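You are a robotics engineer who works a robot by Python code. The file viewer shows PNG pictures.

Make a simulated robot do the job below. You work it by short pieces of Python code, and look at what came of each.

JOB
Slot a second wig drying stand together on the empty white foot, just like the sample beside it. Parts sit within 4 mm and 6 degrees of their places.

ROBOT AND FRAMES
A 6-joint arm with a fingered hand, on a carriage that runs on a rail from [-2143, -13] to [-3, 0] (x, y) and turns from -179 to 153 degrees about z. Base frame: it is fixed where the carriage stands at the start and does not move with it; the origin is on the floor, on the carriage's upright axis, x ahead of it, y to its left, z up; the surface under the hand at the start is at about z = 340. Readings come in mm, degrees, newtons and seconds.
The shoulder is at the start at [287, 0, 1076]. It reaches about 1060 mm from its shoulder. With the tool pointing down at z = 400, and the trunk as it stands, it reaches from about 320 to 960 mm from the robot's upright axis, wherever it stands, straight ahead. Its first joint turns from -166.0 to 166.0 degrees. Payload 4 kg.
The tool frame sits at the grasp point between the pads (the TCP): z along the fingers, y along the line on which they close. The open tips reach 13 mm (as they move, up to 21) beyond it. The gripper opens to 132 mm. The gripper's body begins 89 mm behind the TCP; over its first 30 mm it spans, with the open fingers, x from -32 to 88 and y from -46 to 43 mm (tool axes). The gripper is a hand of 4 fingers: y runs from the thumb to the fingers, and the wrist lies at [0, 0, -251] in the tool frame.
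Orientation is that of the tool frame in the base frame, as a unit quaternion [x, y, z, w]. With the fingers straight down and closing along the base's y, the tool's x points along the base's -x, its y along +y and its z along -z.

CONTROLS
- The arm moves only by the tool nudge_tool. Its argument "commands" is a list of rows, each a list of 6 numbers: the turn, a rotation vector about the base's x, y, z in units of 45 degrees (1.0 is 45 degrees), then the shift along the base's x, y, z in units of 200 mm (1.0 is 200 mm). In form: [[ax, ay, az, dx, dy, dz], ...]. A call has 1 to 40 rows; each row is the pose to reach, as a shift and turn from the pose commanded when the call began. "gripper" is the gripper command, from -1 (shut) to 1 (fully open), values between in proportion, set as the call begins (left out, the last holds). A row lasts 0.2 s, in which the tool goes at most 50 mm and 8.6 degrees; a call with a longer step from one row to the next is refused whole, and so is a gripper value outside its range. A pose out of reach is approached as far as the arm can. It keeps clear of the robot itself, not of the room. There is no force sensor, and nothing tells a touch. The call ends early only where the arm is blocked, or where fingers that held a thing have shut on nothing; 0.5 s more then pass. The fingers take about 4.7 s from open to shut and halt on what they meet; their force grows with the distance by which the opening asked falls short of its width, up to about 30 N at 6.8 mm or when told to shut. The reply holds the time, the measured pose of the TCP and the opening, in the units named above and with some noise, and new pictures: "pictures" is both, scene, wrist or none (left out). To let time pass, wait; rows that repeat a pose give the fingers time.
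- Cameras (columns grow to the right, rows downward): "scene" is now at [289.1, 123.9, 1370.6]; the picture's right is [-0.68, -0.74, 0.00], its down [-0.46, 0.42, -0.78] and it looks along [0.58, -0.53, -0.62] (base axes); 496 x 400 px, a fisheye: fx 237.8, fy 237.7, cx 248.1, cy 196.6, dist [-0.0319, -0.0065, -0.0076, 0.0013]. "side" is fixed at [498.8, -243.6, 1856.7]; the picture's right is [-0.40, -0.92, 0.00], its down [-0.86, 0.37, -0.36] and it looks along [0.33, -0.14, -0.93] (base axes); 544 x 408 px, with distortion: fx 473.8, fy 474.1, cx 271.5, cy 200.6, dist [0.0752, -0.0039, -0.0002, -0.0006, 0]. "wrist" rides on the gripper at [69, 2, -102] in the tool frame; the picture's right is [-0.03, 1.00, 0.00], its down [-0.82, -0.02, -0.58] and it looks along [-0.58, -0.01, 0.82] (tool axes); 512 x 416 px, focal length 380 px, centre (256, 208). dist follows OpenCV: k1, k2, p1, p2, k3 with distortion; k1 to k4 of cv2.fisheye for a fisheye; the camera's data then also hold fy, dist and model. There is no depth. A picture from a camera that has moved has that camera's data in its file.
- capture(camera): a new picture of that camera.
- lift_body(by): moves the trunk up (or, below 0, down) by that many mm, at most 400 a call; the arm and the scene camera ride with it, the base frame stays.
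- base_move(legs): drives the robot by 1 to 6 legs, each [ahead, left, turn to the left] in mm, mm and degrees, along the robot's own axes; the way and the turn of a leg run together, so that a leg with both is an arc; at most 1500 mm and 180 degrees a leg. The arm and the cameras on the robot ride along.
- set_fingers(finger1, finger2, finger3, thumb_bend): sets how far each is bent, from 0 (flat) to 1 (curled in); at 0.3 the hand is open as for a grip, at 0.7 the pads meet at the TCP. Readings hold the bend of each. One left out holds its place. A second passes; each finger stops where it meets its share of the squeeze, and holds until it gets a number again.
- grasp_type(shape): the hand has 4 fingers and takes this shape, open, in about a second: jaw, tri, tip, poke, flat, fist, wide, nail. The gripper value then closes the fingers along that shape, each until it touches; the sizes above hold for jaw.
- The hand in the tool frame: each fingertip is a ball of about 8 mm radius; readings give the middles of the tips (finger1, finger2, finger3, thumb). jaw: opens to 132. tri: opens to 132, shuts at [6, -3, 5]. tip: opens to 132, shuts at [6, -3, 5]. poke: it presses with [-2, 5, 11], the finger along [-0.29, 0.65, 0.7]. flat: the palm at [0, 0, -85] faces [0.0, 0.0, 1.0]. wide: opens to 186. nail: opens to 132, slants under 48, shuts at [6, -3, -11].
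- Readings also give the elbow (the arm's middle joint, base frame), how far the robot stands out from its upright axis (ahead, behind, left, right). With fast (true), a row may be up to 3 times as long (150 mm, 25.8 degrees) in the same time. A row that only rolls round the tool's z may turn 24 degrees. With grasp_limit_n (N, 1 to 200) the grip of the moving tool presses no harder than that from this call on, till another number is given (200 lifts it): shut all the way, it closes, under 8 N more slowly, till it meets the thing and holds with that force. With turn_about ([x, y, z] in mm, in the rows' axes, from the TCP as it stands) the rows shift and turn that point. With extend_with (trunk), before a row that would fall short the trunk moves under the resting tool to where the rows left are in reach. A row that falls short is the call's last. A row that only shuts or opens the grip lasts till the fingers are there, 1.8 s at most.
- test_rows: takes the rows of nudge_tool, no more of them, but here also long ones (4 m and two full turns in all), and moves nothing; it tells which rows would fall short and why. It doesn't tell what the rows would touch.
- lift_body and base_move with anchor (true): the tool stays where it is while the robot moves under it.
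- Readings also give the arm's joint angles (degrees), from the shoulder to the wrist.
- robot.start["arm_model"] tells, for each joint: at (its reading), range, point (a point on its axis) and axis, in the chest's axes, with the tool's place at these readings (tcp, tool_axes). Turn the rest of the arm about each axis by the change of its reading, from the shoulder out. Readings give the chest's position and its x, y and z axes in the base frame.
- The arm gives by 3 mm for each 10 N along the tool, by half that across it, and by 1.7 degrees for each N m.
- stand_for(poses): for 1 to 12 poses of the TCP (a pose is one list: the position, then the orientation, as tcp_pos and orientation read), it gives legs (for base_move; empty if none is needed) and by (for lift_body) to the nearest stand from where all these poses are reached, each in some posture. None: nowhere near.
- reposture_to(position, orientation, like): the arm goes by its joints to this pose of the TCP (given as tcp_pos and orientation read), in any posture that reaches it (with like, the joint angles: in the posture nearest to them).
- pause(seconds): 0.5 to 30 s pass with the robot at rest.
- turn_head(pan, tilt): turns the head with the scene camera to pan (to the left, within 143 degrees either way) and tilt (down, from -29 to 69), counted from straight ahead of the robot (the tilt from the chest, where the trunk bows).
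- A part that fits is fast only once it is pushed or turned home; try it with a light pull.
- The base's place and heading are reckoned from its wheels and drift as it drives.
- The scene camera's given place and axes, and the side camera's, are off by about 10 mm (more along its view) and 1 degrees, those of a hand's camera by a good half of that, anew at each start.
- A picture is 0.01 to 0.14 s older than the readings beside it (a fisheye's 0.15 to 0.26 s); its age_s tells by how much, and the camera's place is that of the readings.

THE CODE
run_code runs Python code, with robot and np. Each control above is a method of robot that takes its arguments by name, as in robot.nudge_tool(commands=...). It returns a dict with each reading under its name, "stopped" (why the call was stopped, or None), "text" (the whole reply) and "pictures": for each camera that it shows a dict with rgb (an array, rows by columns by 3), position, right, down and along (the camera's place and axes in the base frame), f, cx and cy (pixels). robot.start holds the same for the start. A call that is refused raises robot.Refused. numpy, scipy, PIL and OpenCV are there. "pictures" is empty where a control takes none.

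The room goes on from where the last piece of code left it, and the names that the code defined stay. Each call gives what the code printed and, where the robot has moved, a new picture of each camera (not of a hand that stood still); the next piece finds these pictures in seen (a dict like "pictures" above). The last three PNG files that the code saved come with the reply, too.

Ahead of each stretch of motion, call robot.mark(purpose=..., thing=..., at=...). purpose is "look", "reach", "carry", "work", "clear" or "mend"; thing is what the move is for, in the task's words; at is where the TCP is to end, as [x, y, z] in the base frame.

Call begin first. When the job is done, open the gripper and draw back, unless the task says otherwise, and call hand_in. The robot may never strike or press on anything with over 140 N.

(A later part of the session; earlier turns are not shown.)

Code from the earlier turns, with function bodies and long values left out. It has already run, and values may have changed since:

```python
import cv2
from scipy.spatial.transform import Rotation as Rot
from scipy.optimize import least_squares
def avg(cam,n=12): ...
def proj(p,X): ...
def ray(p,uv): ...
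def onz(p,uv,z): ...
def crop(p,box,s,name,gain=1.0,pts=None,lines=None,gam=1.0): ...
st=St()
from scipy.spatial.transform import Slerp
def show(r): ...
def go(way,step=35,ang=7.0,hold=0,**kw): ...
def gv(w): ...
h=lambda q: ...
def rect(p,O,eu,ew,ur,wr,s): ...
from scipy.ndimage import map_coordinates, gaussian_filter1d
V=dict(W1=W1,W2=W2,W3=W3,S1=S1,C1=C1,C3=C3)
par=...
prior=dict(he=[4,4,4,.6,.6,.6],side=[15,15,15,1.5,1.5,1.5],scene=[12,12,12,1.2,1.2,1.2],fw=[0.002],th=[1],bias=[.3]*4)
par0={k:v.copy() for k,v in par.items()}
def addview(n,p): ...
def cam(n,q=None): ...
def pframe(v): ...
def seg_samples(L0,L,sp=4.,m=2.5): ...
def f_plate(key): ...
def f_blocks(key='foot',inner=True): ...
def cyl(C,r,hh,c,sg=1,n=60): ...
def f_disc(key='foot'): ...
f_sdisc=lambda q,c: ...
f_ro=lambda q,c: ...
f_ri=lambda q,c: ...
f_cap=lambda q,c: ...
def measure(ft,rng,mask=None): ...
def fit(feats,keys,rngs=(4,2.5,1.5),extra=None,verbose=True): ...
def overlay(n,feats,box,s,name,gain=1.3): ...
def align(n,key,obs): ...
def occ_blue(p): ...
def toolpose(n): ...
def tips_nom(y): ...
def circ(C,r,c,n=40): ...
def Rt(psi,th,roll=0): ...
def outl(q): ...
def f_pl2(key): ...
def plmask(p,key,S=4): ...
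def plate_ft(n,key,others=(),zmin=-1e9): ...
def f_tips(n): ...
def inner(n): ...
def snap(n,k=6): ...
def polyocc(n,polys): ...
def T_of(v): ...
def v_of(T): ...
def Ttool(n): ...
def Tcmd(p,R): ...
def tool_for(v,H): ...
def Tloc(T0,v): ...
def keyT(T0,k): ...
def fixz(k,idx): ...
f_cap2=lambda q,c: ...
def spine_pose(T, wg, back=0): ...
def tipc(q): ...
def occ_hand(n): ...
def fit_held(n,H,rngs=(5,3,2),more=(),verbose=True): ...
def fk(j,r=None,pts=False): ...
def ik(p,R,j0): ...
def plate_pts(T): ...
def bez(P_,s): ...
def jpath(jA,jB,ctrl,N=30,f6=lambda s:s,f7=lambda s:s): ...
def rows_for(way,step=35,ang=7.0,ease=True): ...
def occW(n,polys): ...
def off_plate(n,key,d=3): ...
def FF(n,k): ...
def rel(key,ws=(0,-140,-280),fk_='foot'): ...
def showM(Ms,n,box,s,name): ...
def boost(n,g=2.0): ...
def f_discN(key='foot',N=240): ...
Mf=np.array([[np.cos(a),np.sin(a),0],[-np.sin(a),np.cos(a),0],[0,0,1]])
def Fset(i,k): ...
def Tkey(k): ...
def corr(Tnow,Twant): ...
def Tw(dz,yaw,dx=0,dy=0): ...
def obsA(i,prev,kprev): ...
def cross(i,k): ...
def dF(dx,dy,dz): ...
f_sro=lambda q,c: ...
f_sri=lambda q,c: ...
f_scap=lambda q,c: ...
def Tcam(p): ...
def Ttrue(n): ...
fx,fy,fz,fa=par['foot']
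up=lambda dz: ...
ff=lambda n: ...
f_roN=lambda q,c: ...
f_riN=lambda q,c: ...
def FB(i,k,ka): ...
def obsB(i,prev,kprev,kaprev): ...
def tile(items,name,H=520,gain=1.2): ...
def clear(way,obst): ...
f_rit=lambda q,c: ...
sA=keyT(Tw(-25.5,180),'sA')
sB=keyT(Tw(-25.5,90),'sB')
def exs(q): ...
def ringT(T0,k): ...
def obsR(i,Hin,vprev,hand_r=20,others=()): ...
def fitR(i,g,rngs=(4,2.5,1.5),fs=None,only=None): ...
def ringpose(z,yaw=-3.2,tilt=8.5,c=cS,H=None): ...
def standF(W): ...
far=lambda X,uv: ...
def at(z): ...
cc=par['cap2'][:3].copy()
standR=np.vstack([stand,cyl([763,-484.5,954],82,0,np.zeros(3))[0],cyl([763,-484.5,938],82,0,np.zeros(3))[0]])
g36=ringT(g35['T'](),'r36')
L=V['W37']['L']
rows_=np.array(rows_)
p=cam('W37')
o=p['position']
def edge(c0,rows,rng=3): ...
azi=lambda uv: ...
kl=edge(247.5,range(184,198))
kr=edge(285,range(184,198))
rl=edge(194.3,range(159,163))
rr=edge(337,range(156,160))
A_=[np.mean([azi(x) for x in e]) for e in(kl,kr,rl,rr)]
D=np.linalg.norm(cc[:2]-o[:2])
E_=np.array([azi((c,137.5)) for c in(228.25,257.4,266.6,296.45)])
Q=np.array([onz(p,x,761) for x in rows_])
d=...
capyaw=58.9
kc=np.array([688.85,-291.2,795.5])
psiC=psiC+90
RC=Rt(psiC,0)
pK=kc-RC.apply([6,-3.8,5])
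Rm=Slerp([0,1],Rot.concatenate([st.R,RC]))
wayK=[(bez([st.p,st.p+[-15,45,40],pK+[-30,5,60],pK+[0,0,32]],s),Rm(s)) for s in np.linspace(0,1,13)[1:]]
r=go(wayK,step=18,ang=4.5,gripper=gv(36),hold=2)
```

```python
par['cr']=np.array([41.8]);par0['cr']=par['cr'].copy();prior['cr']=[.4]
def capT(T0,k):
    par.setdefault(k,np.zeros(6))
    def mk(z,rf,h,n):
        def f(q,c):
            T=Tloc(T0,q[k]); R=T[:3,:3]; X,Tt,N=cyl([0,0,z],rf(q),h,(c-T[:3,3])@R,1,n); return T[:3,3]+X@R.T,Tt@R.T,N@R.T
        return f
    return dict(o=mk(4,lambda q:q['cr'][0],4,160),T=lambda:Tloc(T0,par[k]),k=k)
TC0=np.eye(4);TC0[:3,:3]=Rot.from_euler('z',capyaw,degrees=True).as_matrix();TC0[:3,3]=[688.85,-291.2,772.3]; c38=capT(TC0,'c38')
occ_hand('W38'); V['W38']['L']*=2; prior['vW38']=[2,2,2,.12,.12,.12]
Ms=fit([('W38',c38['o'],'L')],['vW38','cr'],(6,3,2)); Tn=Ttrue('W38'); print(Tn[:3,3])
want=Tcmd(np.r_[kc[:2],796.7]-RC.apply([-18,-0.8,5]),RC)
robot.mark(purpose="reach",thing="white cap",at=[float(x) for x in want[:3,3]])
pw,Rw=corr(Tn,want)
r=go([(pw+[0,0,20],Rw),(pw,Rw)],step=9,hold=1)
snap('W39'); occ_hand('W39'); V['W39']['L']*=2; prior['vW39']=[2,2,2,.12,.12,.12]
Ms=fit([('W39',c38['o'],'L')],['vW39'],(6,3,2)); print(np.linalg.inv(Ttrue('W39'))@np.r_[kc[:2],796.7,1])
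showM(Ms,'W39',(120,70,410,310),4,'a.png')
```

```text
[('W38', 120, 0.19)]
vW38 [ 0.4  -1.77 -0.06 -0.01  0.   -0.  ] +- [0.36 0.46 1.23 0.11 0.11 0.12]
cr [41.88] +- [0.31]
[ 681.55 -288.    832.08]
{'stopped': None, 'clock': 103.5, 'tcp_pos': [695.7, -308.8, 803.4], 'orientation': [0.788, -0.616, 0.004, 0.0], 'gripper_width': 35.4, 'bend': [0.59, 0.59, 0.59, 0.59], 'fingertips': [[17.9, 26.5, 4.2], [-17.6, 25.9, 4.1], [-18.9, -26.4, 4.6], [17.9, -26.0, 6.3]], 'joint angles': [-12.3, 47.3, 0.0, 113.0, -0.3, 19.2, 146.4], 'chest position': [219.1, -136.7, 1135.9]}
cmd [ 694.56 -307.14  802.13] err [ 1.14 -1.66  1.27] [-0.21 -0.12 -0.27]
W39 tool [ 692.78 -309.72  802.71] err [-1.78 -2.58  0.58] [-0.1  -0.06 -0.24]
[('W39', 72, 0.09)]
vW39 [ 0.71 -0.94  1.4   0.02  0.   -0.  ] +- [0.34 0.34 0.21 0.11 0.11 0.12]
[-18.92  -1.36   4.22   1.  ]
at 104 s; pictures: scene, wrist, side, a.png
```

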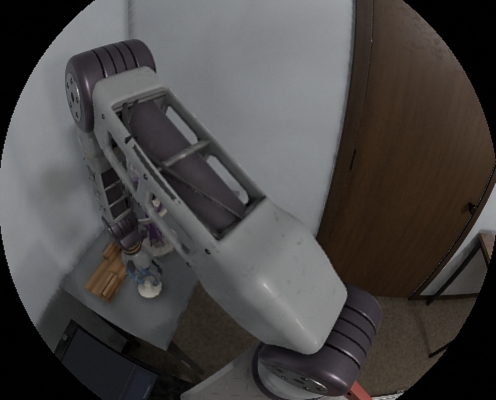

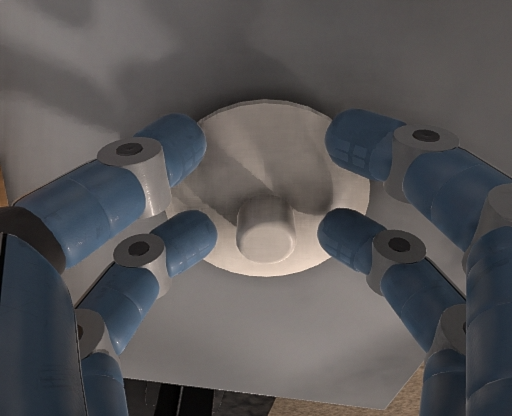

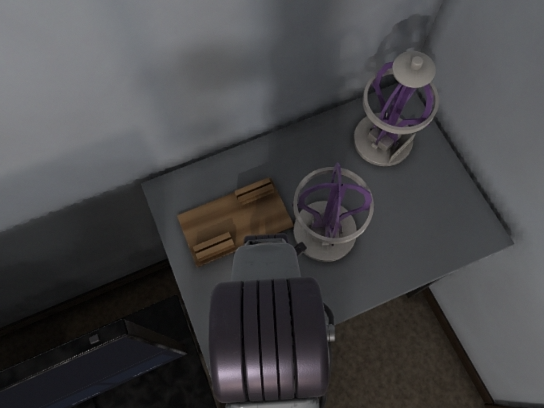

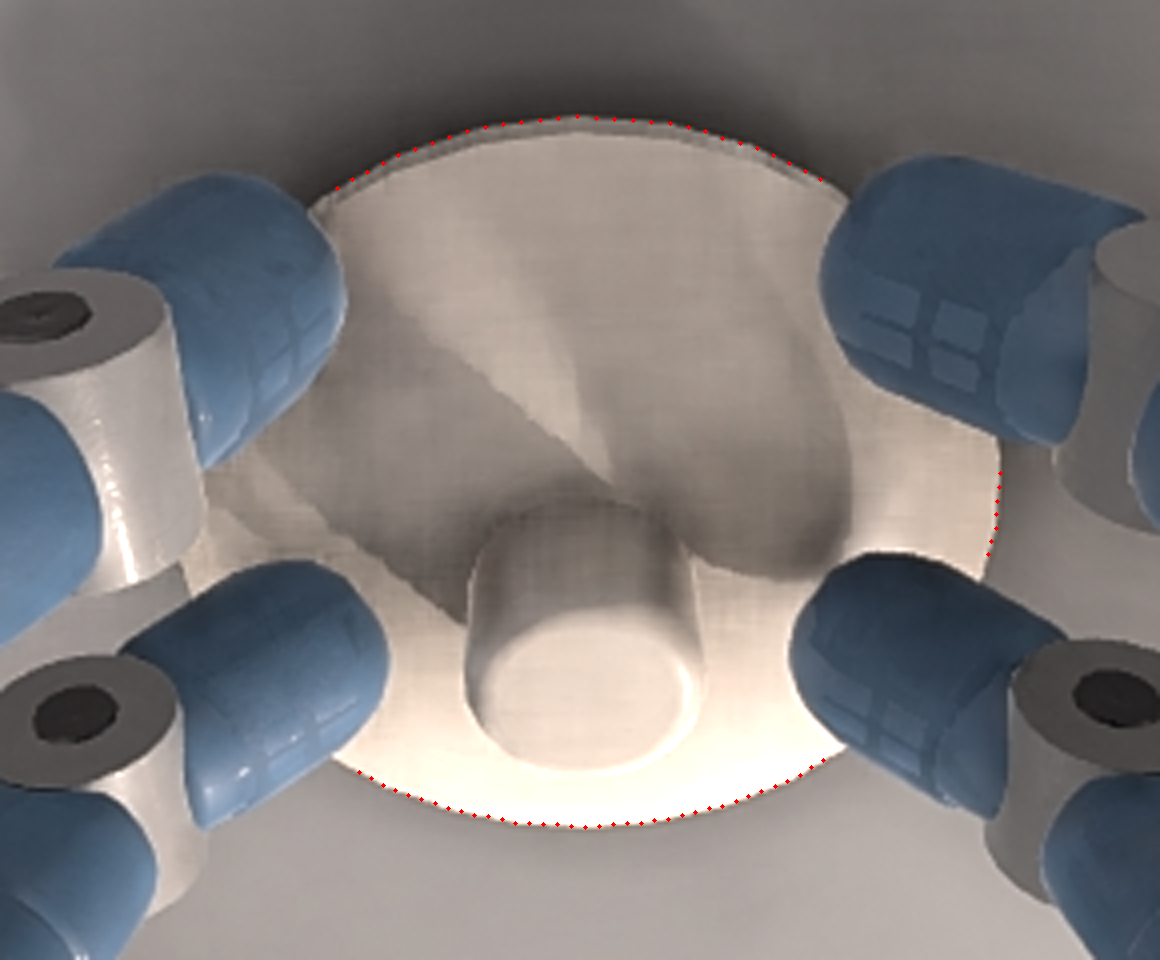

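```python
p=avg('wrist',20); V['W39']['rgbf']=p['rgbf']; V['W39']['L']=p['rgbf'].mean(2)*2
r=robot.set_fingers(finger2=0.7,finger3=0.7); show(r); st.last=r
snap('W40',20); V['W40']['L']*=2
HC=[[(0,195),(45,185),(95,150),(130,132),(175,108),(200,115),(212,145),(200,172),(178,190),(178,215),(228,205),(248,235),(235,262),(205,278),(195,300),(140,335),(135,416),(0,416)],[(320,135),(345,104),(410,118),(450,130),(512,175),(512,416),(410,416),(395,320),(340,285),(290,250),(288,225),(310,203),(360,215),(378,222),(378,187),(335,172)]]
occW('W40',HC); par['vW40']=par['vW39'].copy()
Hc39=np.linalg.inv(Ttrue('W39'))@TC0; c40=capT(Ttrue('W40')@Hc39,'c40')
Ms=fit([('W40',c40['o'],'L')],['c40'],(6,3,2),extra=lambda q:q['c40'][3:]*[.5,.5,10]); showM(Ms,'W40',(120,70,410,310),4,'a.png')
```

```text
{'stopped': None, 'clock': 104.5, 'tcp_pos': [695.3, -308.0, 802.6], 'orientation': [0.788, -0.616, 0.004, 0.0], 'gripper_width': 37.1, 'bend': [0.59, 0.64, 0.64, 0.59], 'fingertips': [[17.9, 26.5, 4.2], [-17.8, 17.3, 8.0], [-17.9, -15.6, 8.0], [17.9, -26.0, 6.3]], 'joint angles': [-12.3, 47.2, 0.0, 113.0, -0.2, 19.3, 146.3], 'chest position': [219.0, -136.7, 1135.9]}
W40 tool [ 691.17 -308.89  802.36] err [-3.39 -1.74  0.22] [-0.14 -0.12 -0.23]
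[('W40', 65, 0.15)]
c40 [-0.71 -0.06 -0.36  0.1   0.03  0.  ] +- [0.19 0.26 0.56 0.41 0.44 0.1 ]
at 104 s; pictures: scene, wrist, side, a.png
```

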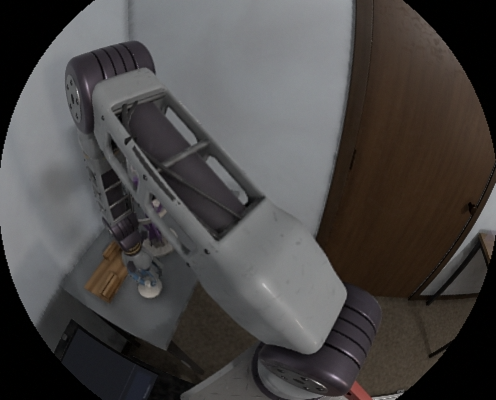

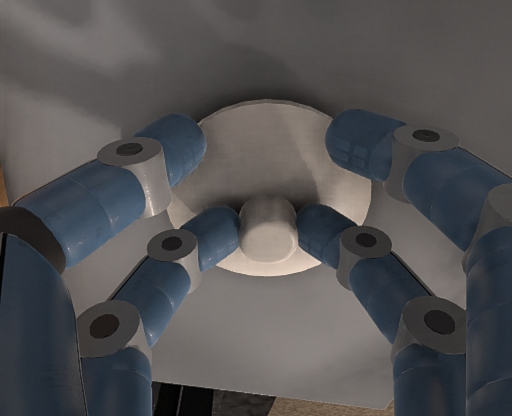

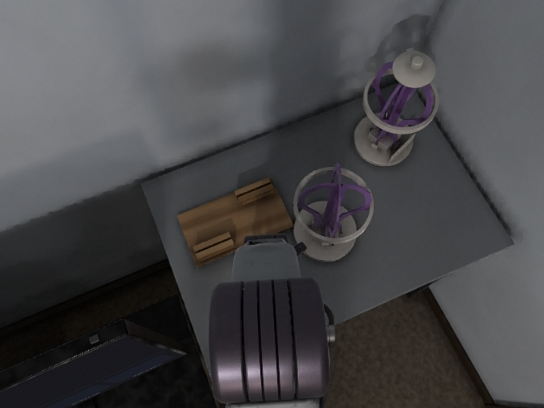

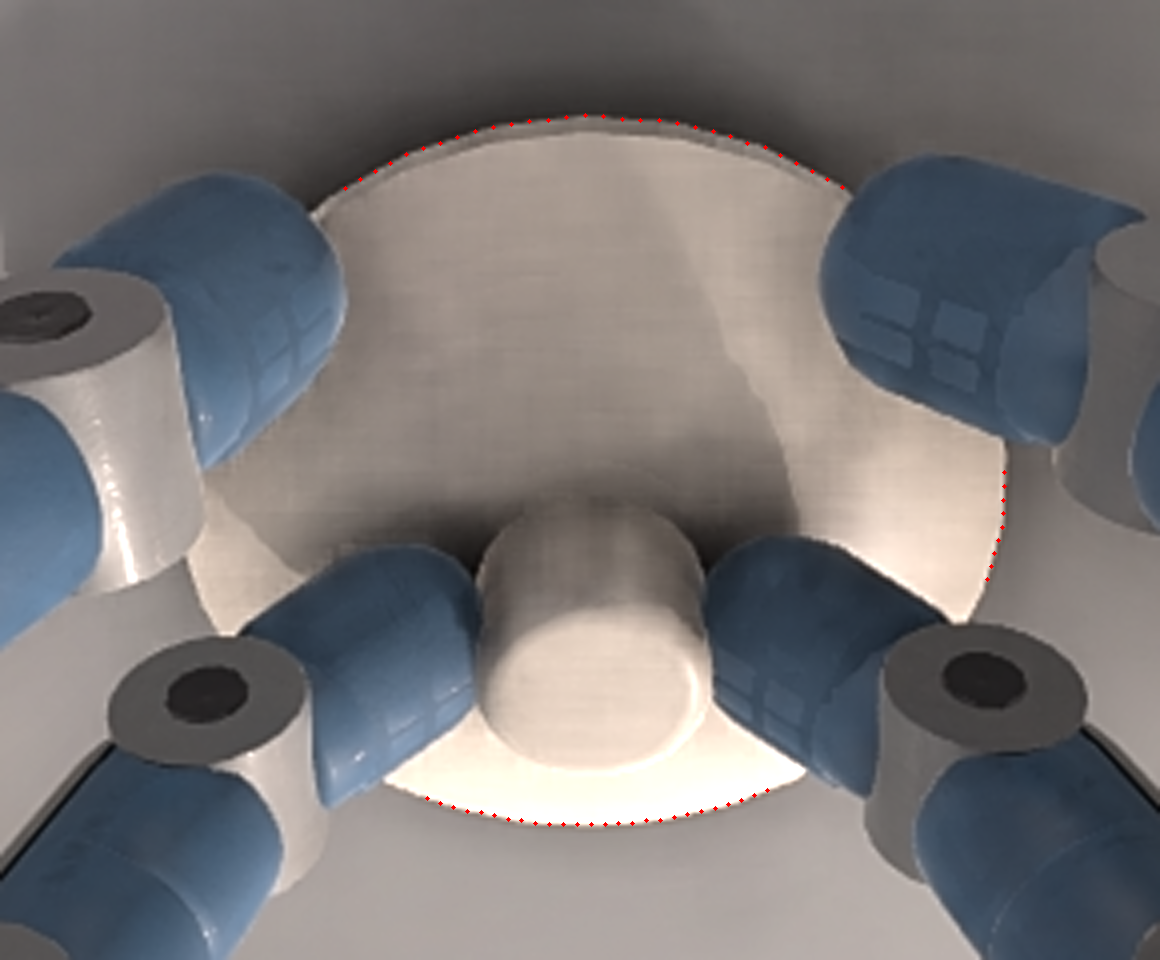

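```python
def facets(n,T,N=32):
    f=lambda q,c:(lambda X,Tt,Nn:(T[:3,3]+X@T[:3,:3].T,Tt@T[:3,:3].T,Nn@T[:3,:3].T))(*cyl([0,0,4],q['cr'][0],4,(c-T[:3,3])@T[:3,:3],1,720))
    M=measure((n,f,'L'),1.5); p=cam(n); X=f(par,p['position'])[0][M['ok']]; e=((M['m']-proj(p,X))*M['nn']).sum(1); a=(np.arange(720)/2)[M['ok']]; e=np.clip(e-np.median(e),-.6,.6)
    out={k:(e*np.exp(1j*k*np.radians(a))).mean() for k in(24,28,32,36,40,48)}
    print(n,{k:(round(abs(v),3),round(np.degrees(np.angle(v))/k,2)) for k,v in out.items()})
facets('W38',TC0);facets('W39',TC0);facets('W40',c40['T']())
Hc=np.linalg.inv(Ttrue('W40'))@c40['T']()
def cappose(dz,dx=0,dy=-0.85,dyaw=0):
    T=np.eye(4);T[:3,:3]=Rot.from_euler('z',fa+90+dyaw,degrees=True).as_matrix();T[:3,3]=par['foot'][:3]+dF(dx,dy,254.4+dz);return T
Tc=c40['T'](); pe,Re=corr(Tc,cappose(12+7)); print(pe)
robot.mark(purpose="carry",thing="white cap",at=[float(x) for x in pe-[0,0,19]])
r=go([(st.p+[-2,6,25],st.R)],step=8)
snap('W41',8); V['W41']['L']*=2; occW('W41',HC); par['vW41']=par['vW39'].copy(); c41=capT(Ttrue('W41')@Hc,'c41')
Ms=fit([('W41',c41['o'],'L')],['c41'],(6,3,2),extra=lambda q:q['c41'][3:]*[.5,.5,10]); facets('W41',c41['T']())
```

```text
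W38 {24: (np.float64(0.004), np.float64(3.51)), 28: (np.float64(0.02), np.float64(-4.14)), 32: (np.float64(0.087), np.float64(0.42)), 36: (np.float64(0.022), np.float64(1.56)), 40: (np.float64(0.01), np.float64(-0.34)), 48: (np.float64(0.01), np.float64(-2.34))}
W39 {24: (np.float64(0.006), np.float64(-4.59)), 28: (np.float64(0.023), np.float64(-6.42)), 32: (np.float64(0.094), np.float64(0.37)), 36: (np.float64(0.044), np.float64(4.74)), 40: (np.float64(0.01), np.float64(-0.89)), 48: (np.float64(0.021), np.float64(-0.04))}
W40 {24: (np.float64(0.01), np.float64(6.58)), 28: (np.float64(0.028), np.float64(-5.1)), 32: (np.float64(0.083), np.float64(0.46)), 36: (np.float64(0.039), np.float64(-4.42)), 40: (np.float64(0.006), np.float64(3.45)), 48: (np.float64(0.009), np.float64(-0.22))}
[ 772.4  -500.91 1102.33]
{'stopped': None, 'clock': 105.7, 'tcp_pos': [691.6, -302.3, 827.9], 'orientation': [0.788, -0.616, 0.005, -0.001], 'gripper_width': 37.1, 'bend': [0.59, 0.64, 0.64, 0.59], 'fingertips': [[17.9, 26.5, 4.2], [-17.8, 17.3, 8.0], [-17.9, -15.6, 8.0], [17.9, -26.0, 6.3]], 'joint angles': [-13.0, 43.8, 0.0, 114.6, -0.3, 21.0, 147.1], 'chest position': [219.1, -136.6, 1135.9]}
cmd [ 692.56 -301.14  827.13] err [-0.96 -1.16  0.77] [-0.19 -0.28 -0.27]
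W41 tool [ 688.96 -303.16  827.96] err [-3.6  -2.02  0.83] [-0.29 -0.18 -0.21]
[('W41', 67, 0.17)]
c41 [-0.17 -0.06 -0.79 -0.14  0.11 -0.  ] +- [0.19 0.25 0.56 0.41 0.45 0.1 ]
W41 {24: (np.float64(0.008), np.float64(-1.39)), 28: (np.float64(0.04), np.float64(-5.71)), 32: (np.float64(0.098), np.float64(0.36)), 36: (np.float64(0.032), np.float64(-4.59)), 40: (np.float64(0.022), np.float64(3.8)), 48: (np.float64(0.011), np.float64(1.86))}
at 106 s; pictures: scene, wrist, side
```

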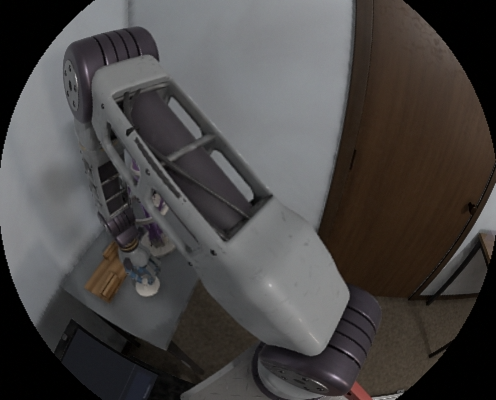

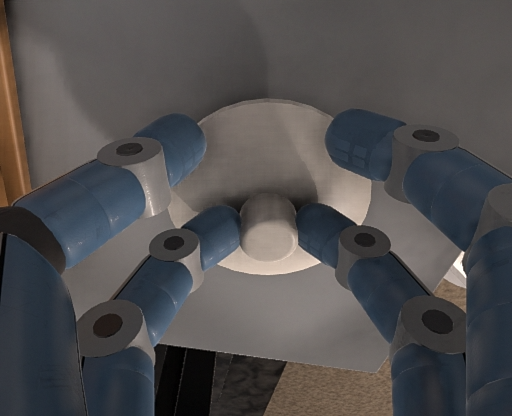

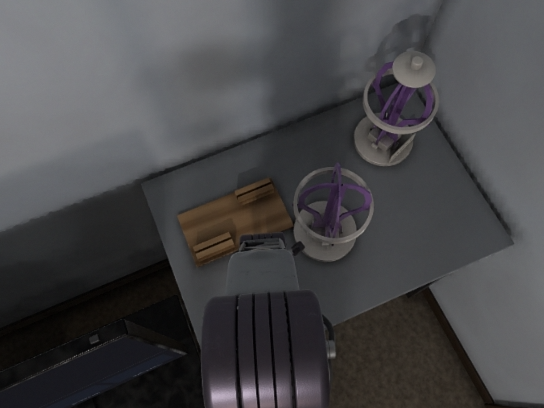

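```python
Tc=c41['T'](); Hc=np.linalg.inv(Ttrue('W41'))@Tc; pe,Re=corr(Tc,cappose(12+7,dyaw=-0.4))
Rm=Slerp([0,1],Rot.concatenate([st.R,Re])); wayD=[(bez([st.p,st.p+[-8,20,220],(700,-330,1170),pe+[-5,15,50],pe],s),Rm(s)) for s in np.linspace(0,1,21)[1:]]
cp=np.vstack([cyl([0,0,0],42,0,np.zeros(3))[0],cyl([0,0,-12],26,0,np.zeros(3))[0]])
print(clear(wayD,standR)); cl=[int(np.linalg.norm((lambda T:T[:3,3]+cp@T[:3,:3].T)(Tcmd(p,R)@Hc)[:,None]-standR,axis=2).min()) for p,R in wayD]; print(cl)
assert min(clear(wayD,standR))>18
r=go(wayD,step=24,hold=1)
def obsC(i,Hin,vprev):
    W='W%d'%i; snap(W,8); V[W]['L']*=2; occW(W,HC); V[W]['G']=V[W]['rgbf'][...,1]*2
    par['v'+W]=vprev.copy(); par0['v'+W]=vprev.copy(); prior['v'+W]=[2,2,2,.12,.12,.12]
    c=capT(Ttrue(W)@Hin,'c%d'%i)
    poly=proj(cam(W),c['o'](dict(par,cr=par['cr']+2.5),cam(W)['position'])[0]).astype(np.float32)
    def nr(X,uv): return np.array([cv2.pointPolygonTest(poly,(float(a),float(b)),False)<0 for a,b in np.clip(uv,-1e4,1e4)])
    Fs=[]
    ka=keyT(Tkey(sA),'sA%d'%i);kb=keyT(Tkey(sB),'sB%d'%i)
    for k,o in((ka,kb),(kb,ka)):
        ft=plate_ft(W,k,[o],955); Fs.append(ft[:3]+((lambda f:(lambda X,uv:f(X,uv)&nr(X,uv)))(ft[3]),))
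    Ms=fit(Fs,['v'+W],(6,3,2))
    c=capT(Ttrue(W)@Hin,'c%d'%i)
    Ms+=fit([(W,c['o'],'G')],[c['k']],(3,2),extra=lambda q:q[c['k']][2:]*[1,1,1,10]); T=c['T'](); facets(W,T)
    print('cap rel. to crossing',Mf@(T[:3,3]-par['foot'][:3])-[0.28,-0.82,254.4],'blocks',Mf@(T[:3,3]-12*T[:3,2]-par['foot'][:3])-[0.28,-0.82,254.4],'yaw',np.degrees(np.arctan2(T[1,0],T[0,0]))-fa-90,'tilt',np.degrees(Mf@T[:3,2])[:2])
    showM(Ms,W,(0,0,512,416),2,'a.png'); return c
c42=obsC(42,Hc,par['vW39'])
```

```text
[32, 59, 78, 85, 90, 100, 105, 100, 95, 89, 84, 80, 76, 74, 73, 70, 65, 60, 50, 41]
[136, 112, 96, 90, 87, 91, 99, 102, 95, 87, 78, 70, 62, 53, 44, 37, 32, 25, 17, 8]
{'stopped': None, 'clock': 110.4, 'tcp_pos': [775.3, -502.1, 1102.3], 'orientation': [0.815, -0.579, 0.001, -0.002], 'gripper_width': 37.1, 'bend': [0.59, 0.64, 0.64, 0.59], 'fingertips': [[17.9, 26.5, 4.2], [-17.8, 17.3, 8.0], [-17.9, -15.6, 8.0], [17.9, -26.0, 6.3]], 'joint angles': [1.3, 38.4, 0.0, 71.2, 0.2, 70.3, 127.3], 'chest position': [219.0, -136.7, 1135.9]}
cmd [ 772.58 -500.69 1102.49] err [ 2.72 -1.41 -0.19] [-0.06  0.02  0.09]
W42 tool [ 770.38 -503.93 1102.54] err [-2.2  -3.23  0.06] [-0.1   0.12  0.12]
[('W42', 47, 0.14), ('W42', 49, 0.13)]
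vW42 [-1.34  0.05  0.36 -0.    0.1  -0.02] +- [0.32 0.38 0.3  0.11 0.08 0.1 ]
[('W42', 67, 0.18)]
c42 [ 0.01 -0.09  0.1  -0.13  0.03  0.  ] +- [0.18 0.2  0.46 0.33 0.41 0.1 ]
W42 {24: (np.float64(0.023), np.float64(-0.02)), 28: (np.float64(0.05), np.float64(5.79)), 32: (np.float64(0.088), np.float64(-0.18)), 36: (np.float64(0.035), np.float64(4.72)), 40: (np.float64(0.031), np.float64(-3.41)), 48: (np.float64(0.009), np.float64(-3.63))}
cap rel. to crossing [ 2.07  0.94 19.9 ] blocks [1.99 0.9  7.9 ] yaw 0.0012650070492270515 tilt [0.41 0.15]
at 110 s; pictures: scene, wrist, side, a.png
```

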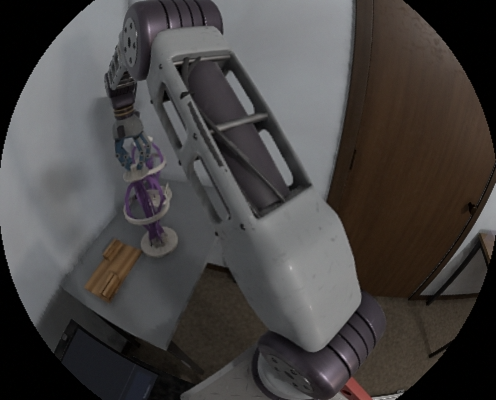

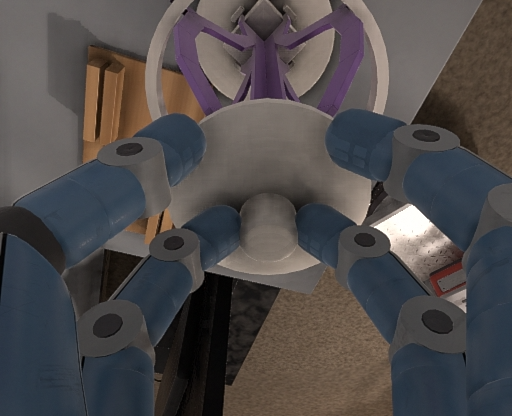

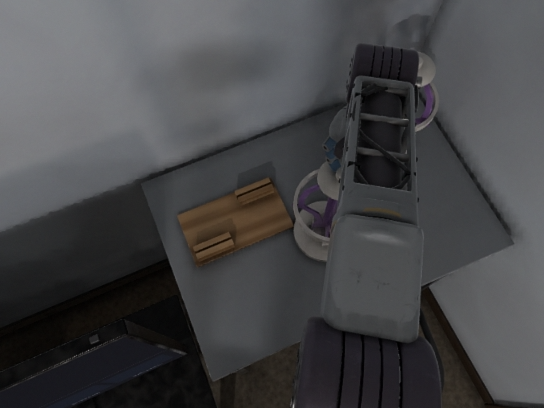

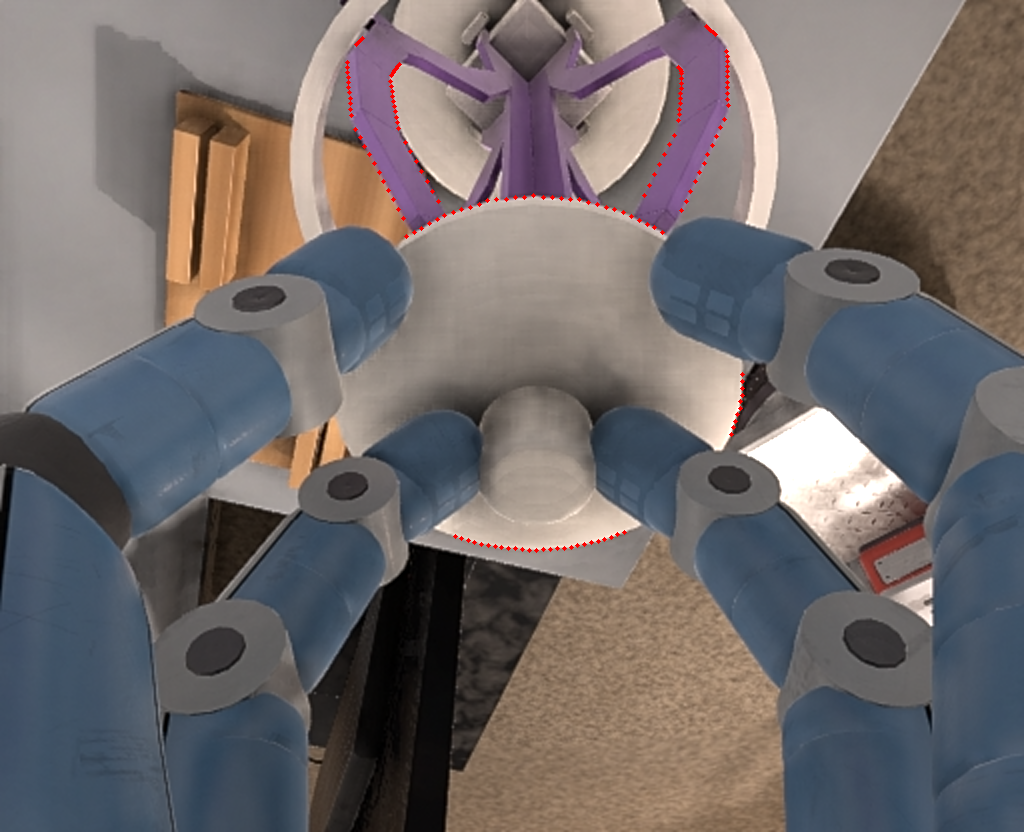

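```python
T=c42['T'](); Hc=np.linalg.inv(Ttrue('W42'))@T
r=go([corr(T,cappose(14.2,0.28,-0.82,-0.2))],step=3,hold=1)
c43=obsC(43,Hc,par['vW42'])
```

```text
{'stopped': None, 'clock': 111.4, 'tcp_pos': [769.8, -502.2, 1095.9], 'orientation': [0.813, -0.582, 0.005, -0.005], 'gripper_width': 37.1, 'bend': [0.59, 0.64, 0.64, 0.59], 'fingertips': [[17.9, 26.5, 4.2], [-17.8, 17.3, 8.0], [-17.9, -15.6, 8.0], [17.9, -26.0, 6.3]], 'joint angles': [1.6, 37.9, 0.0, 73.3, 0.6, 68.4, 127.4], 'chest position': [219.0, -136.7, 1135.9]}
cmd [ 770.03 -500.64 1096.85] err [-0.23 -1.56 -0.95] [-0.   -0.11 -0.12]
W43 tool [ 767.42 -502.63 1096.67] err [-2.6  -2.   -0.18] [-0.03 -0.   -0.32]
[('W43', 45, 0.13), ('W43', 48, 0.12)]
vW43 [-0.7  -0.63  0.41 -0.04  0.17 -0.04] +- [0.31 0.37 0.29 0.11 0.08 0.1 ]
[('W43', 66, 0.18)]
c43 [ 0.02 -0.04  0.07 -0.04 -0.02 -0.  ] +- [0.18 0.21 0.47 0.34 0.41 0.1 ]
W43 {24: (np.float64(0.01), np.float64(-0.45)), 28: (np.float64(0.055), np.float64(-6.25)), 32: (np.float64(0.094), np.float64(0.3)), 36: (np.float64(0.041), np.float64(-4.34)), 40: (np.float64(0.018), np.float64(3.71)), 48: (np.float64(0.02), np.float64(1.9))}
cap rel. to crossing [-0.99  0.17 13.68] blocks [-0.98  0.19  1.68] yaw -0.585499584104312 tilt [-0.06 -0.09]
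at 111 s; pictures: scene, wrist, side, a.png
```

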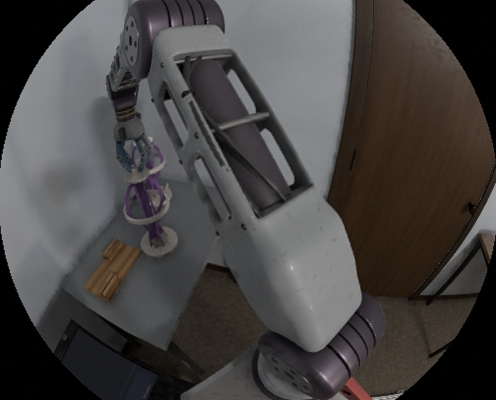

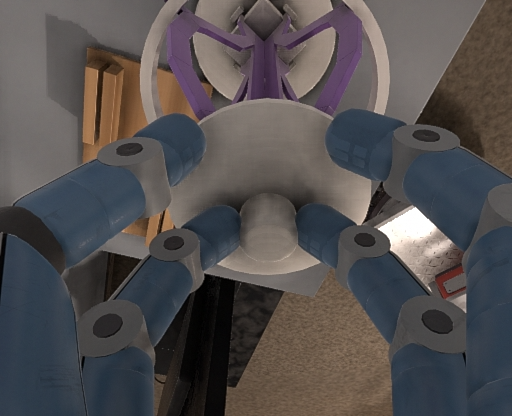

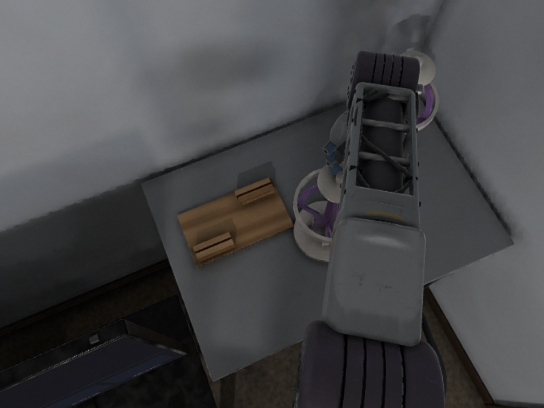

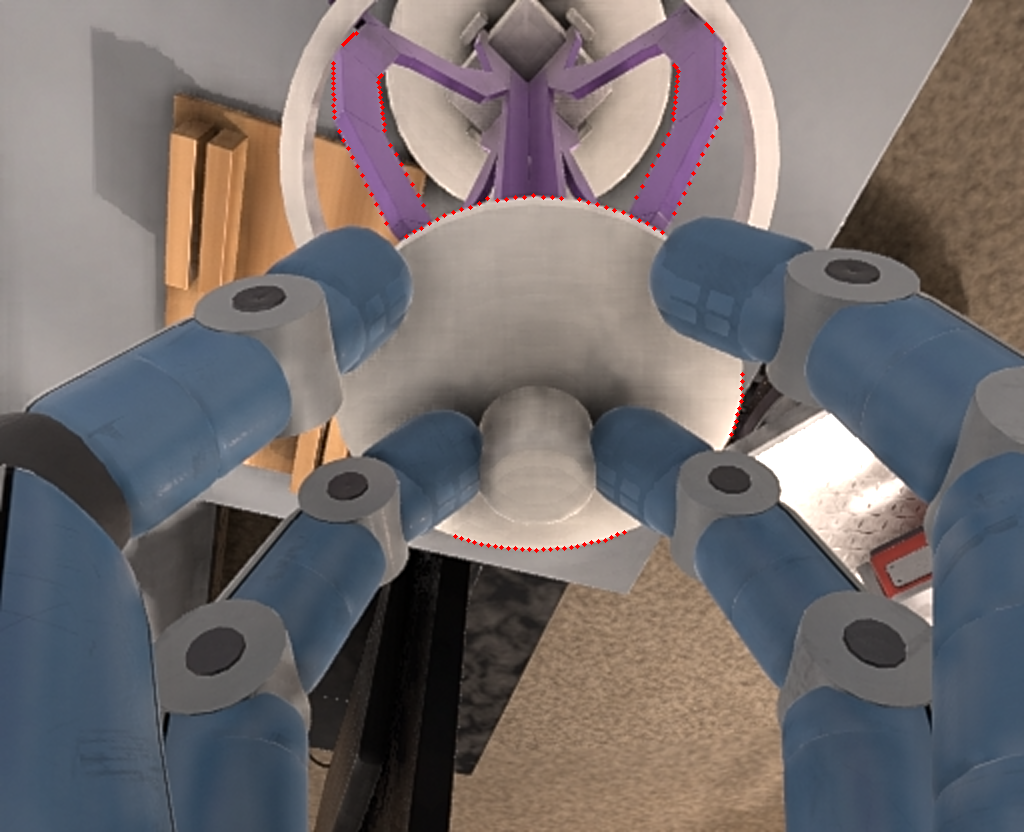

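```python
r=go([(st.p+dF(1.0,-0.15,-0.6),Rot.from_euler('z',0.2,degrees=True)*st.R)],hold=1)
c44=obsC(44,Hc,par['vW43'])
T=c44['T'](); e=Mf@(T[:3,3]-12*T[:3,2]-par['foot'][:3])-[0.28,-0.82,254.4]
if np.abs(e[:2]).max()<0.5:
    r=go([(st.p+dF(-e[0]*.6,-e[1]*.6,-4.5),st.R)],step=1.5,hold=1)
    c45=obsC(45,Hc,par['vW44'])
```

```text
{'stopped': None, 'clock': 112.0, 'tcp_pos': [771.4, -502.9, 1096.7], 'orientation': [0.816, -0.579, 0.004, -0.005], 'gripper_width': 37.1, 'bend': [0.59, 0.64, 0.64, 0.59], 'fingertips': [[17.9, 26.5, 4.2], [-17.8, 17.3, 8.0], [-17.9, -15.6, 8.0], [17.9, -26.0, 6.3]], 'joint angles': [1.6, 38.1, 0.0, 72.9, 0.5, 68.6, 126.9], 'chest position': [219.1, -136.7, 1135.9]}
cmd [ 770.86 -501.21 1096.25] err [ 0.54 -1.69  0.45] [ 0.06 -0.02  0.16]
W44 tool [ 768.27 -503.7  1097.  ] err [-2.6  -2.49  0.75] [-0.01  0.04 -0.01]
[('W44', 46, 0.12), ('W44', 48, 0.13)]
vW44 [-0.94 -0.68  0.8  -0.07  0.18 -0.08] +- [0.3  0.37 0.29 0.11 0.08 0.1 ]
[('W44', 66, 0.18)]
c44 [ 0.04 -0.05  0.11 -0.05 -0.09 -0.  ] +- [0.18 0.21 0.47 0.34 0.41 0.1 ]
W44 {24: (np.float64(0.034), np.float64(-0.07)), 28: (np.float64(0.067), np.float64(-6.3)), 32: (np.float64(0.093), np.float64(0.41)), 36: (np.float64(0.047), np.float64(-4.33)), 40: (np.float64(0.022), np.float64(3.9)), 48: (np.float64(0.03), np.float64(2.15))}
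cap rel. to crossing [ 0.1  -0.2  13.75] blocks [ 0.11 -0.17  1.75] yaw -0.042590941794003356 tilt [-0.07 -0.13]
{'stopped': None, 'clock': 113.2, 'tcp_pos': [770.6, -502.1, 1091.4], 'orientation': [0.816, -0.579, 0.004, -0.005], 'gripper_width': 37.1, 'bend': [0.59, 0.64, 0.64, 0.59], 'fingertips': [[17.9, 26.5, 4.2], [-17.8, 17.3, 8.0], [-17.9, -15.6, 8.0], [17.9, -26.0, 6.3]], 'joint angles': [1.6, 38.3, 0.0, 73.2, 0.5, 68.0, 126.9], 'chest position': [219.1, -136.7, 1135.9]}
cmd [ 770.85 -501.09 1091.75] err [-0.25 -1.01 -0.35] [ 0.06 -0.02  0.16]
W45 tool [ 767.91 -503.34 1092.6 ] err [-2.94 -2.25  0.85] [-0.02  0.08  0.06]
[('W45', 44, 0.12), ('W45', 45, 0.13)]
vW45 [-1.21 -1.32  0.81 -0.06  0.14 -0.09] +- [0.31 0.37 0.27 0.11 0.08 0.11]
[('W45', 67, 0.16)]
c45 [ 0.02 -0.03  0.06 -0.05 -0.01 -0.  ] +- [0.18 0.21 0.47 0.34 0.41 0.1 ]
W45 {24: (np.float64(0.02), np.float64(-3.52)), 28: (np.float64(0.061), np.float64(6.14)), 32: (np.float64(0.112), np.float64(0.24)), 36: (np.float64(0.063), np.float64(-4.61)), 40: (np.float64(0.017), np.float64(4.33)), 48: (np.float64(0.009), np.float64(1.93))}
cap rel. to crossing [ 0.2  -0.17  8.92] blocks [ 0.2  -0.15 -3.08] yaw 0.0158205881536162 tilt [-0.  -0.1]
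at 113 s; pictures: scene, wrist, side, a.png
```

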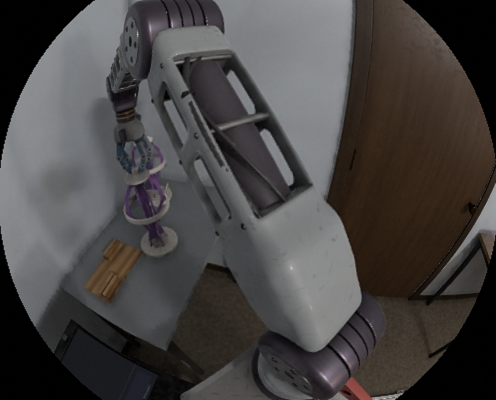

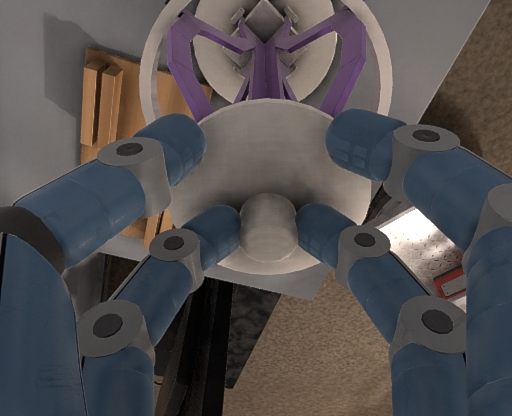

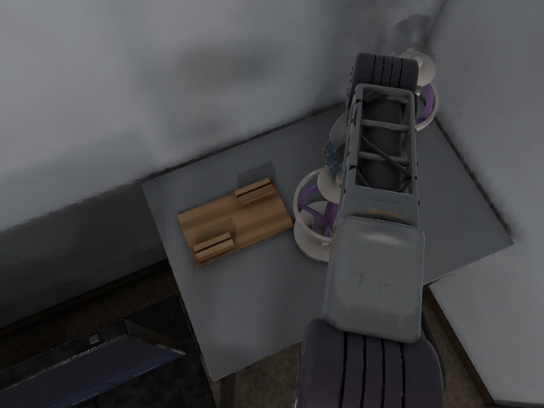

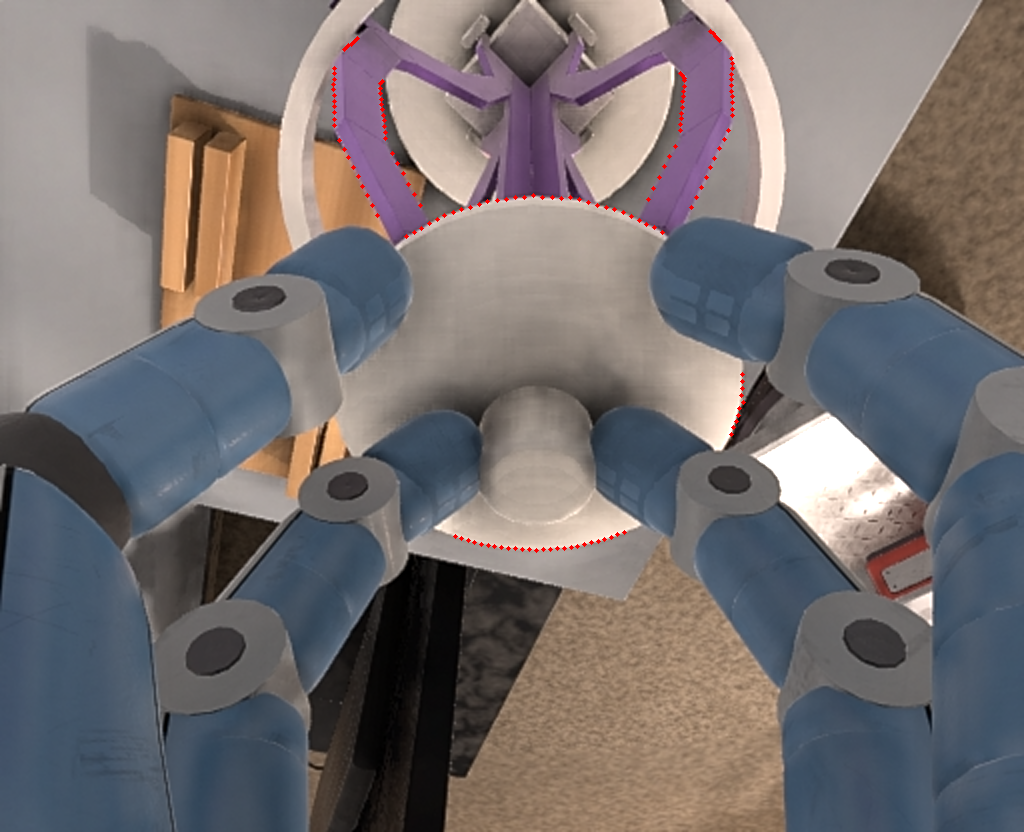

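```python
robot.mark(purpose="work",thing="white cap",at=[float(x) for x in st.p-[0,0,9]])
r=go([(st.p+[0,0,-13],st.R)],step=2.5,hold=1)
c46=obsC(46,Hc,par['vW45'])
```

```text
{'stopped': None, 'clock': 114.9, 'tcp_pos': [770.7, -501.9, 1083.1], 'orientation': [0.816, -0.579, 0.004, -0.005], 'gripper_width': 37.1, 'bend': [0.59, 0.64, 0.64, 0.59], 'fingertips': [[17.9, 26.5, 4.2], [-17.8, 17.3, 8.0], [-17.9, -15.6, 8.0], [17.9, -26.0, 6.3]], 'joint angles': [1.6, 38.7, 0.0, 74.0, 0.6, 67.0, 126.9], 'chest position': [218.9, -136.6, 1136.0]}
cmd [ 770.85 -501.09 1078.75] err [-0.15 -0.81  4.35] [ 0.06 -0.02  0.16]
W46 tool [ 769.17 -502.73 1083.02] err [-1.68 -1.64  4.28] [ 0.07  0.1  -0.03]
[('W46', 41, 0.11), ('W46', 43, 0.11)]
vW46 [ 0.3  -1.1   1.14 -0.08  0.2  -0.12] +- [0.3  0.36 0.25 0.11 0.08 0.11]
[('W46', 65, 0.16)]
c46 [ 0.15 -0.01  0.44 -0.16 -0.02  0.  ] +- [0.18 0.21 0.46 0.33 0.41 0.1 ]
W46 {24: (np.float64(0.048), np.float64(-6.74)), 28: (np.float64(0.017), np.float64(-5.44)), 32: (np.float64(0.077), np.float64(0.78)), 36: (np.float64(0.05), np.float64(-3.84)), 40: (np.float64(0.024), np.float64(3.02)), 48: (np.float64(0.022), np.float64(0.11))}
cap rel. to crossing [-0.33  0.21 -0.37] blocks [ -0.34   0.22 -12.37] yaw -0.020969766572164872 tilt [ 0.04 -0.06]
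at 115 s; pictures: scene, wrist, side, a.png
```

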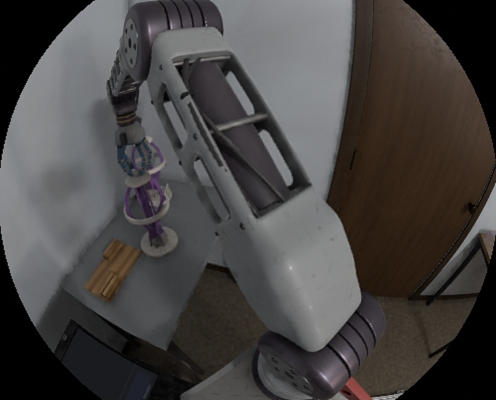

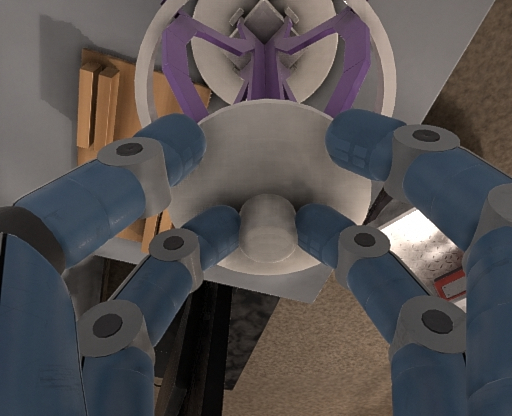

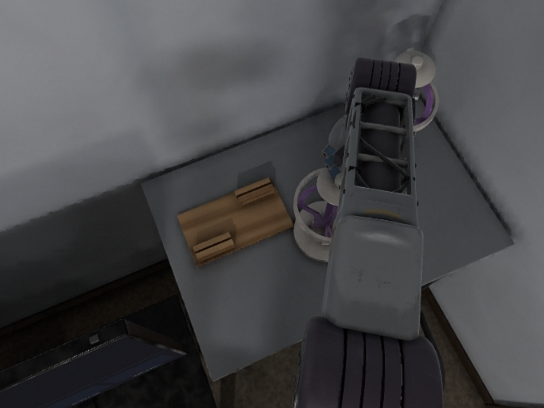

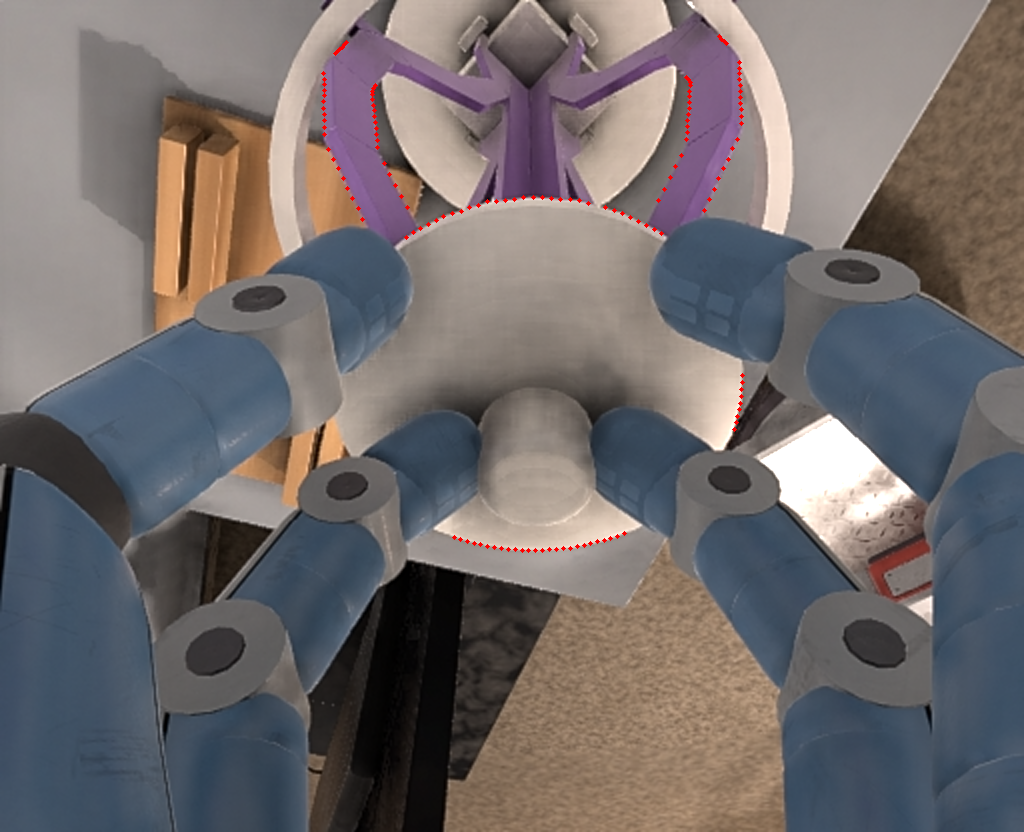

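```python
robot.mark(purpose="clear",thing="white cap",at=[660,-290,1180])
r=go([(st.p+[0,0,4],st.R)],step=4)
r=robot.set_fingers(finger2=0.57,finger3=0.57); show(r); st.last=r
assert min(abs(t[1]) for t in r['fingertips'])>23
p0=st.p.copy()
r=go([(p0+[0,0,25],st.R)]+[(bez([p0+[0,0,25],p0+[0,0,90],(660,-290,1180)],s),st.R) for s in np.linspace(0,1,9)[1:]],step=22,gripper=1,hold=2)
addview('S47',avg('side',20)); boost('S47'); addview('C47',avg('scene')); par['vC47']=par['vC9'].copy()
crop(V['S47'],(270,35,460,280),5,'a.png',1.6)
gF=ringT(g36['T'](),'rF'); fit([('S47',gF[x],'L') for x in 'oi'],['rF'],(2,1.5),extra=lambda q:q['rF'][2:]*[.3,1,1,10]); print('ring',gF['T']()[:3,3]-par['foot'][:3],'sample',par['sring']-np.r_[par['sfoot'],fz])
cF=capT(c46['T'](),'cF'); fit([('S47',cF['o'],'L')],['cF'],(2,1.5),extra=lambda q:q['cF'][2:]*[.1,1,1,10]); print('cap',cF['T']()[:3,3]-par['foot'][:3])
Ts=c46['T']().copy(); Ts[:2,3]=par['sfoot']; cS_=capT(Ts,'cS'); fit([('S47',cS_['o'],'L')],['cS'],(2,1.5),extra=lambda q:q['cS'][2:]*[.1,1,1,10]); print('sample cap',cS_['T']()[:3,3]-np.r_[par['sfoot'],fz])
fit([('S47',f_disc('foot2'),'L',lambda X,uv:uv[:,1]>243)],['foot2'],(1.5,),extra=fixz('foot',[2,3]))
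```

```text
{'stopped': None, 'clock': 115.4, 'tcp_pos': [770.8, -501.8, 1083.4], 'orientation': [0.815, -0.579, 0.002, -0.005], 'gripper_width': 37.1, 'bend': [0.59, 0.64, 0.64, 0.59], 'fingertips': [[17.9, 26.5, 4.2], [-17.8, 17.3, 8.0], [-17.9, -15.6, 8.0], [17.9, -26.0, 6.3]], 'joint angles': [1.6, 38.6, 0.0, 74.0, 0.6, 67.1, 126.9], 'chest position': [219.1, -136.7, 1135.8]}
cmd [ 770.85 -501.09 1082.75] err [-0.05 -0.71  0.65] [0.19 0.17 0.09]
{'stopped': None, 'clock': 116.4, 'tcp_pos': [770.7, -501.9, 1083.1], 'orientation': [0.815, -0.579, 0.004, -0.005], 'gripper_width': 37.1, 'bend': [0.59, 0.56, 0.56, 0.59], 'fingertips': [[17.9, 26.5, 4.2], [-17.4, 31.4, 5.0], [-18.4, -31.3, 4.5], [17.9, -26.0, 6.3]], 'joint angles': [1.5, 38.6, 0.0, 74.1, 0.6, 66.8, 126.9], 'chest position': [219.1, -136.7, 1135.9]}
{'stopped': None, 'clock': 120.0, 'tcp_pos': [659.8, -292.6, 1180.3], 'orientation': [0.815, -0.579, 0.004, -0.005], 'gripper_width': 131.6, 'bend': [0.3, 0.3, 0.3, 0.3], 'fingertips': [[17.8, 74.3, 5.5], [-18.5, 73.7, 4.9], [-18.1, -74.0, 4.3], [17.9, -74.5, 6.4]], 'joint angles': [-12.6, 8.8, 0.0, 105.4, 0.4, 65.2, 141.2], 'chest position': [219.1, -136.7, 1135.9]}
cmd [ 660. -290. 1180.] err [-0.2 -2.6  0.3] [ 0.06 -0.02  0.09]
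[('S47', 52, 0.12), ('S47', 43, 0.13)]
rF [-0.21 -0.01  0.81  0.04  0.21  0.  ] +- [0.56 0.7  2.15 0.72 0.66 0.1 ]
ring [ -0.09   0.08 156.79] sample [  0.05   0.48 155.74]
[('S47', 127, 0.12)]
cF [-1.28  1.3   4.46  0.35  0.18  0.  ] +- [1.04 0.93 3.08 0.79 0.79 0.1 ]
cap [ -1.59   0.77 258.49]
[('S47', 89, 0.12)]
cS [ 0.86 -0.7  -0.67 -0.17 -0.61 -0.  ] +- [2.17 2.4  4.02 0.62 0.75 0.1 ]
sample cap [  0.86  -0.7  253.36]
[('S47', 17, 0.18)]
foot2 [ 763.45 -485.62  798.35  -25.79] +- [0.55 0.94 0.01 0.01]
at 120 s; pictures: scene, wrist, side, a.png
```

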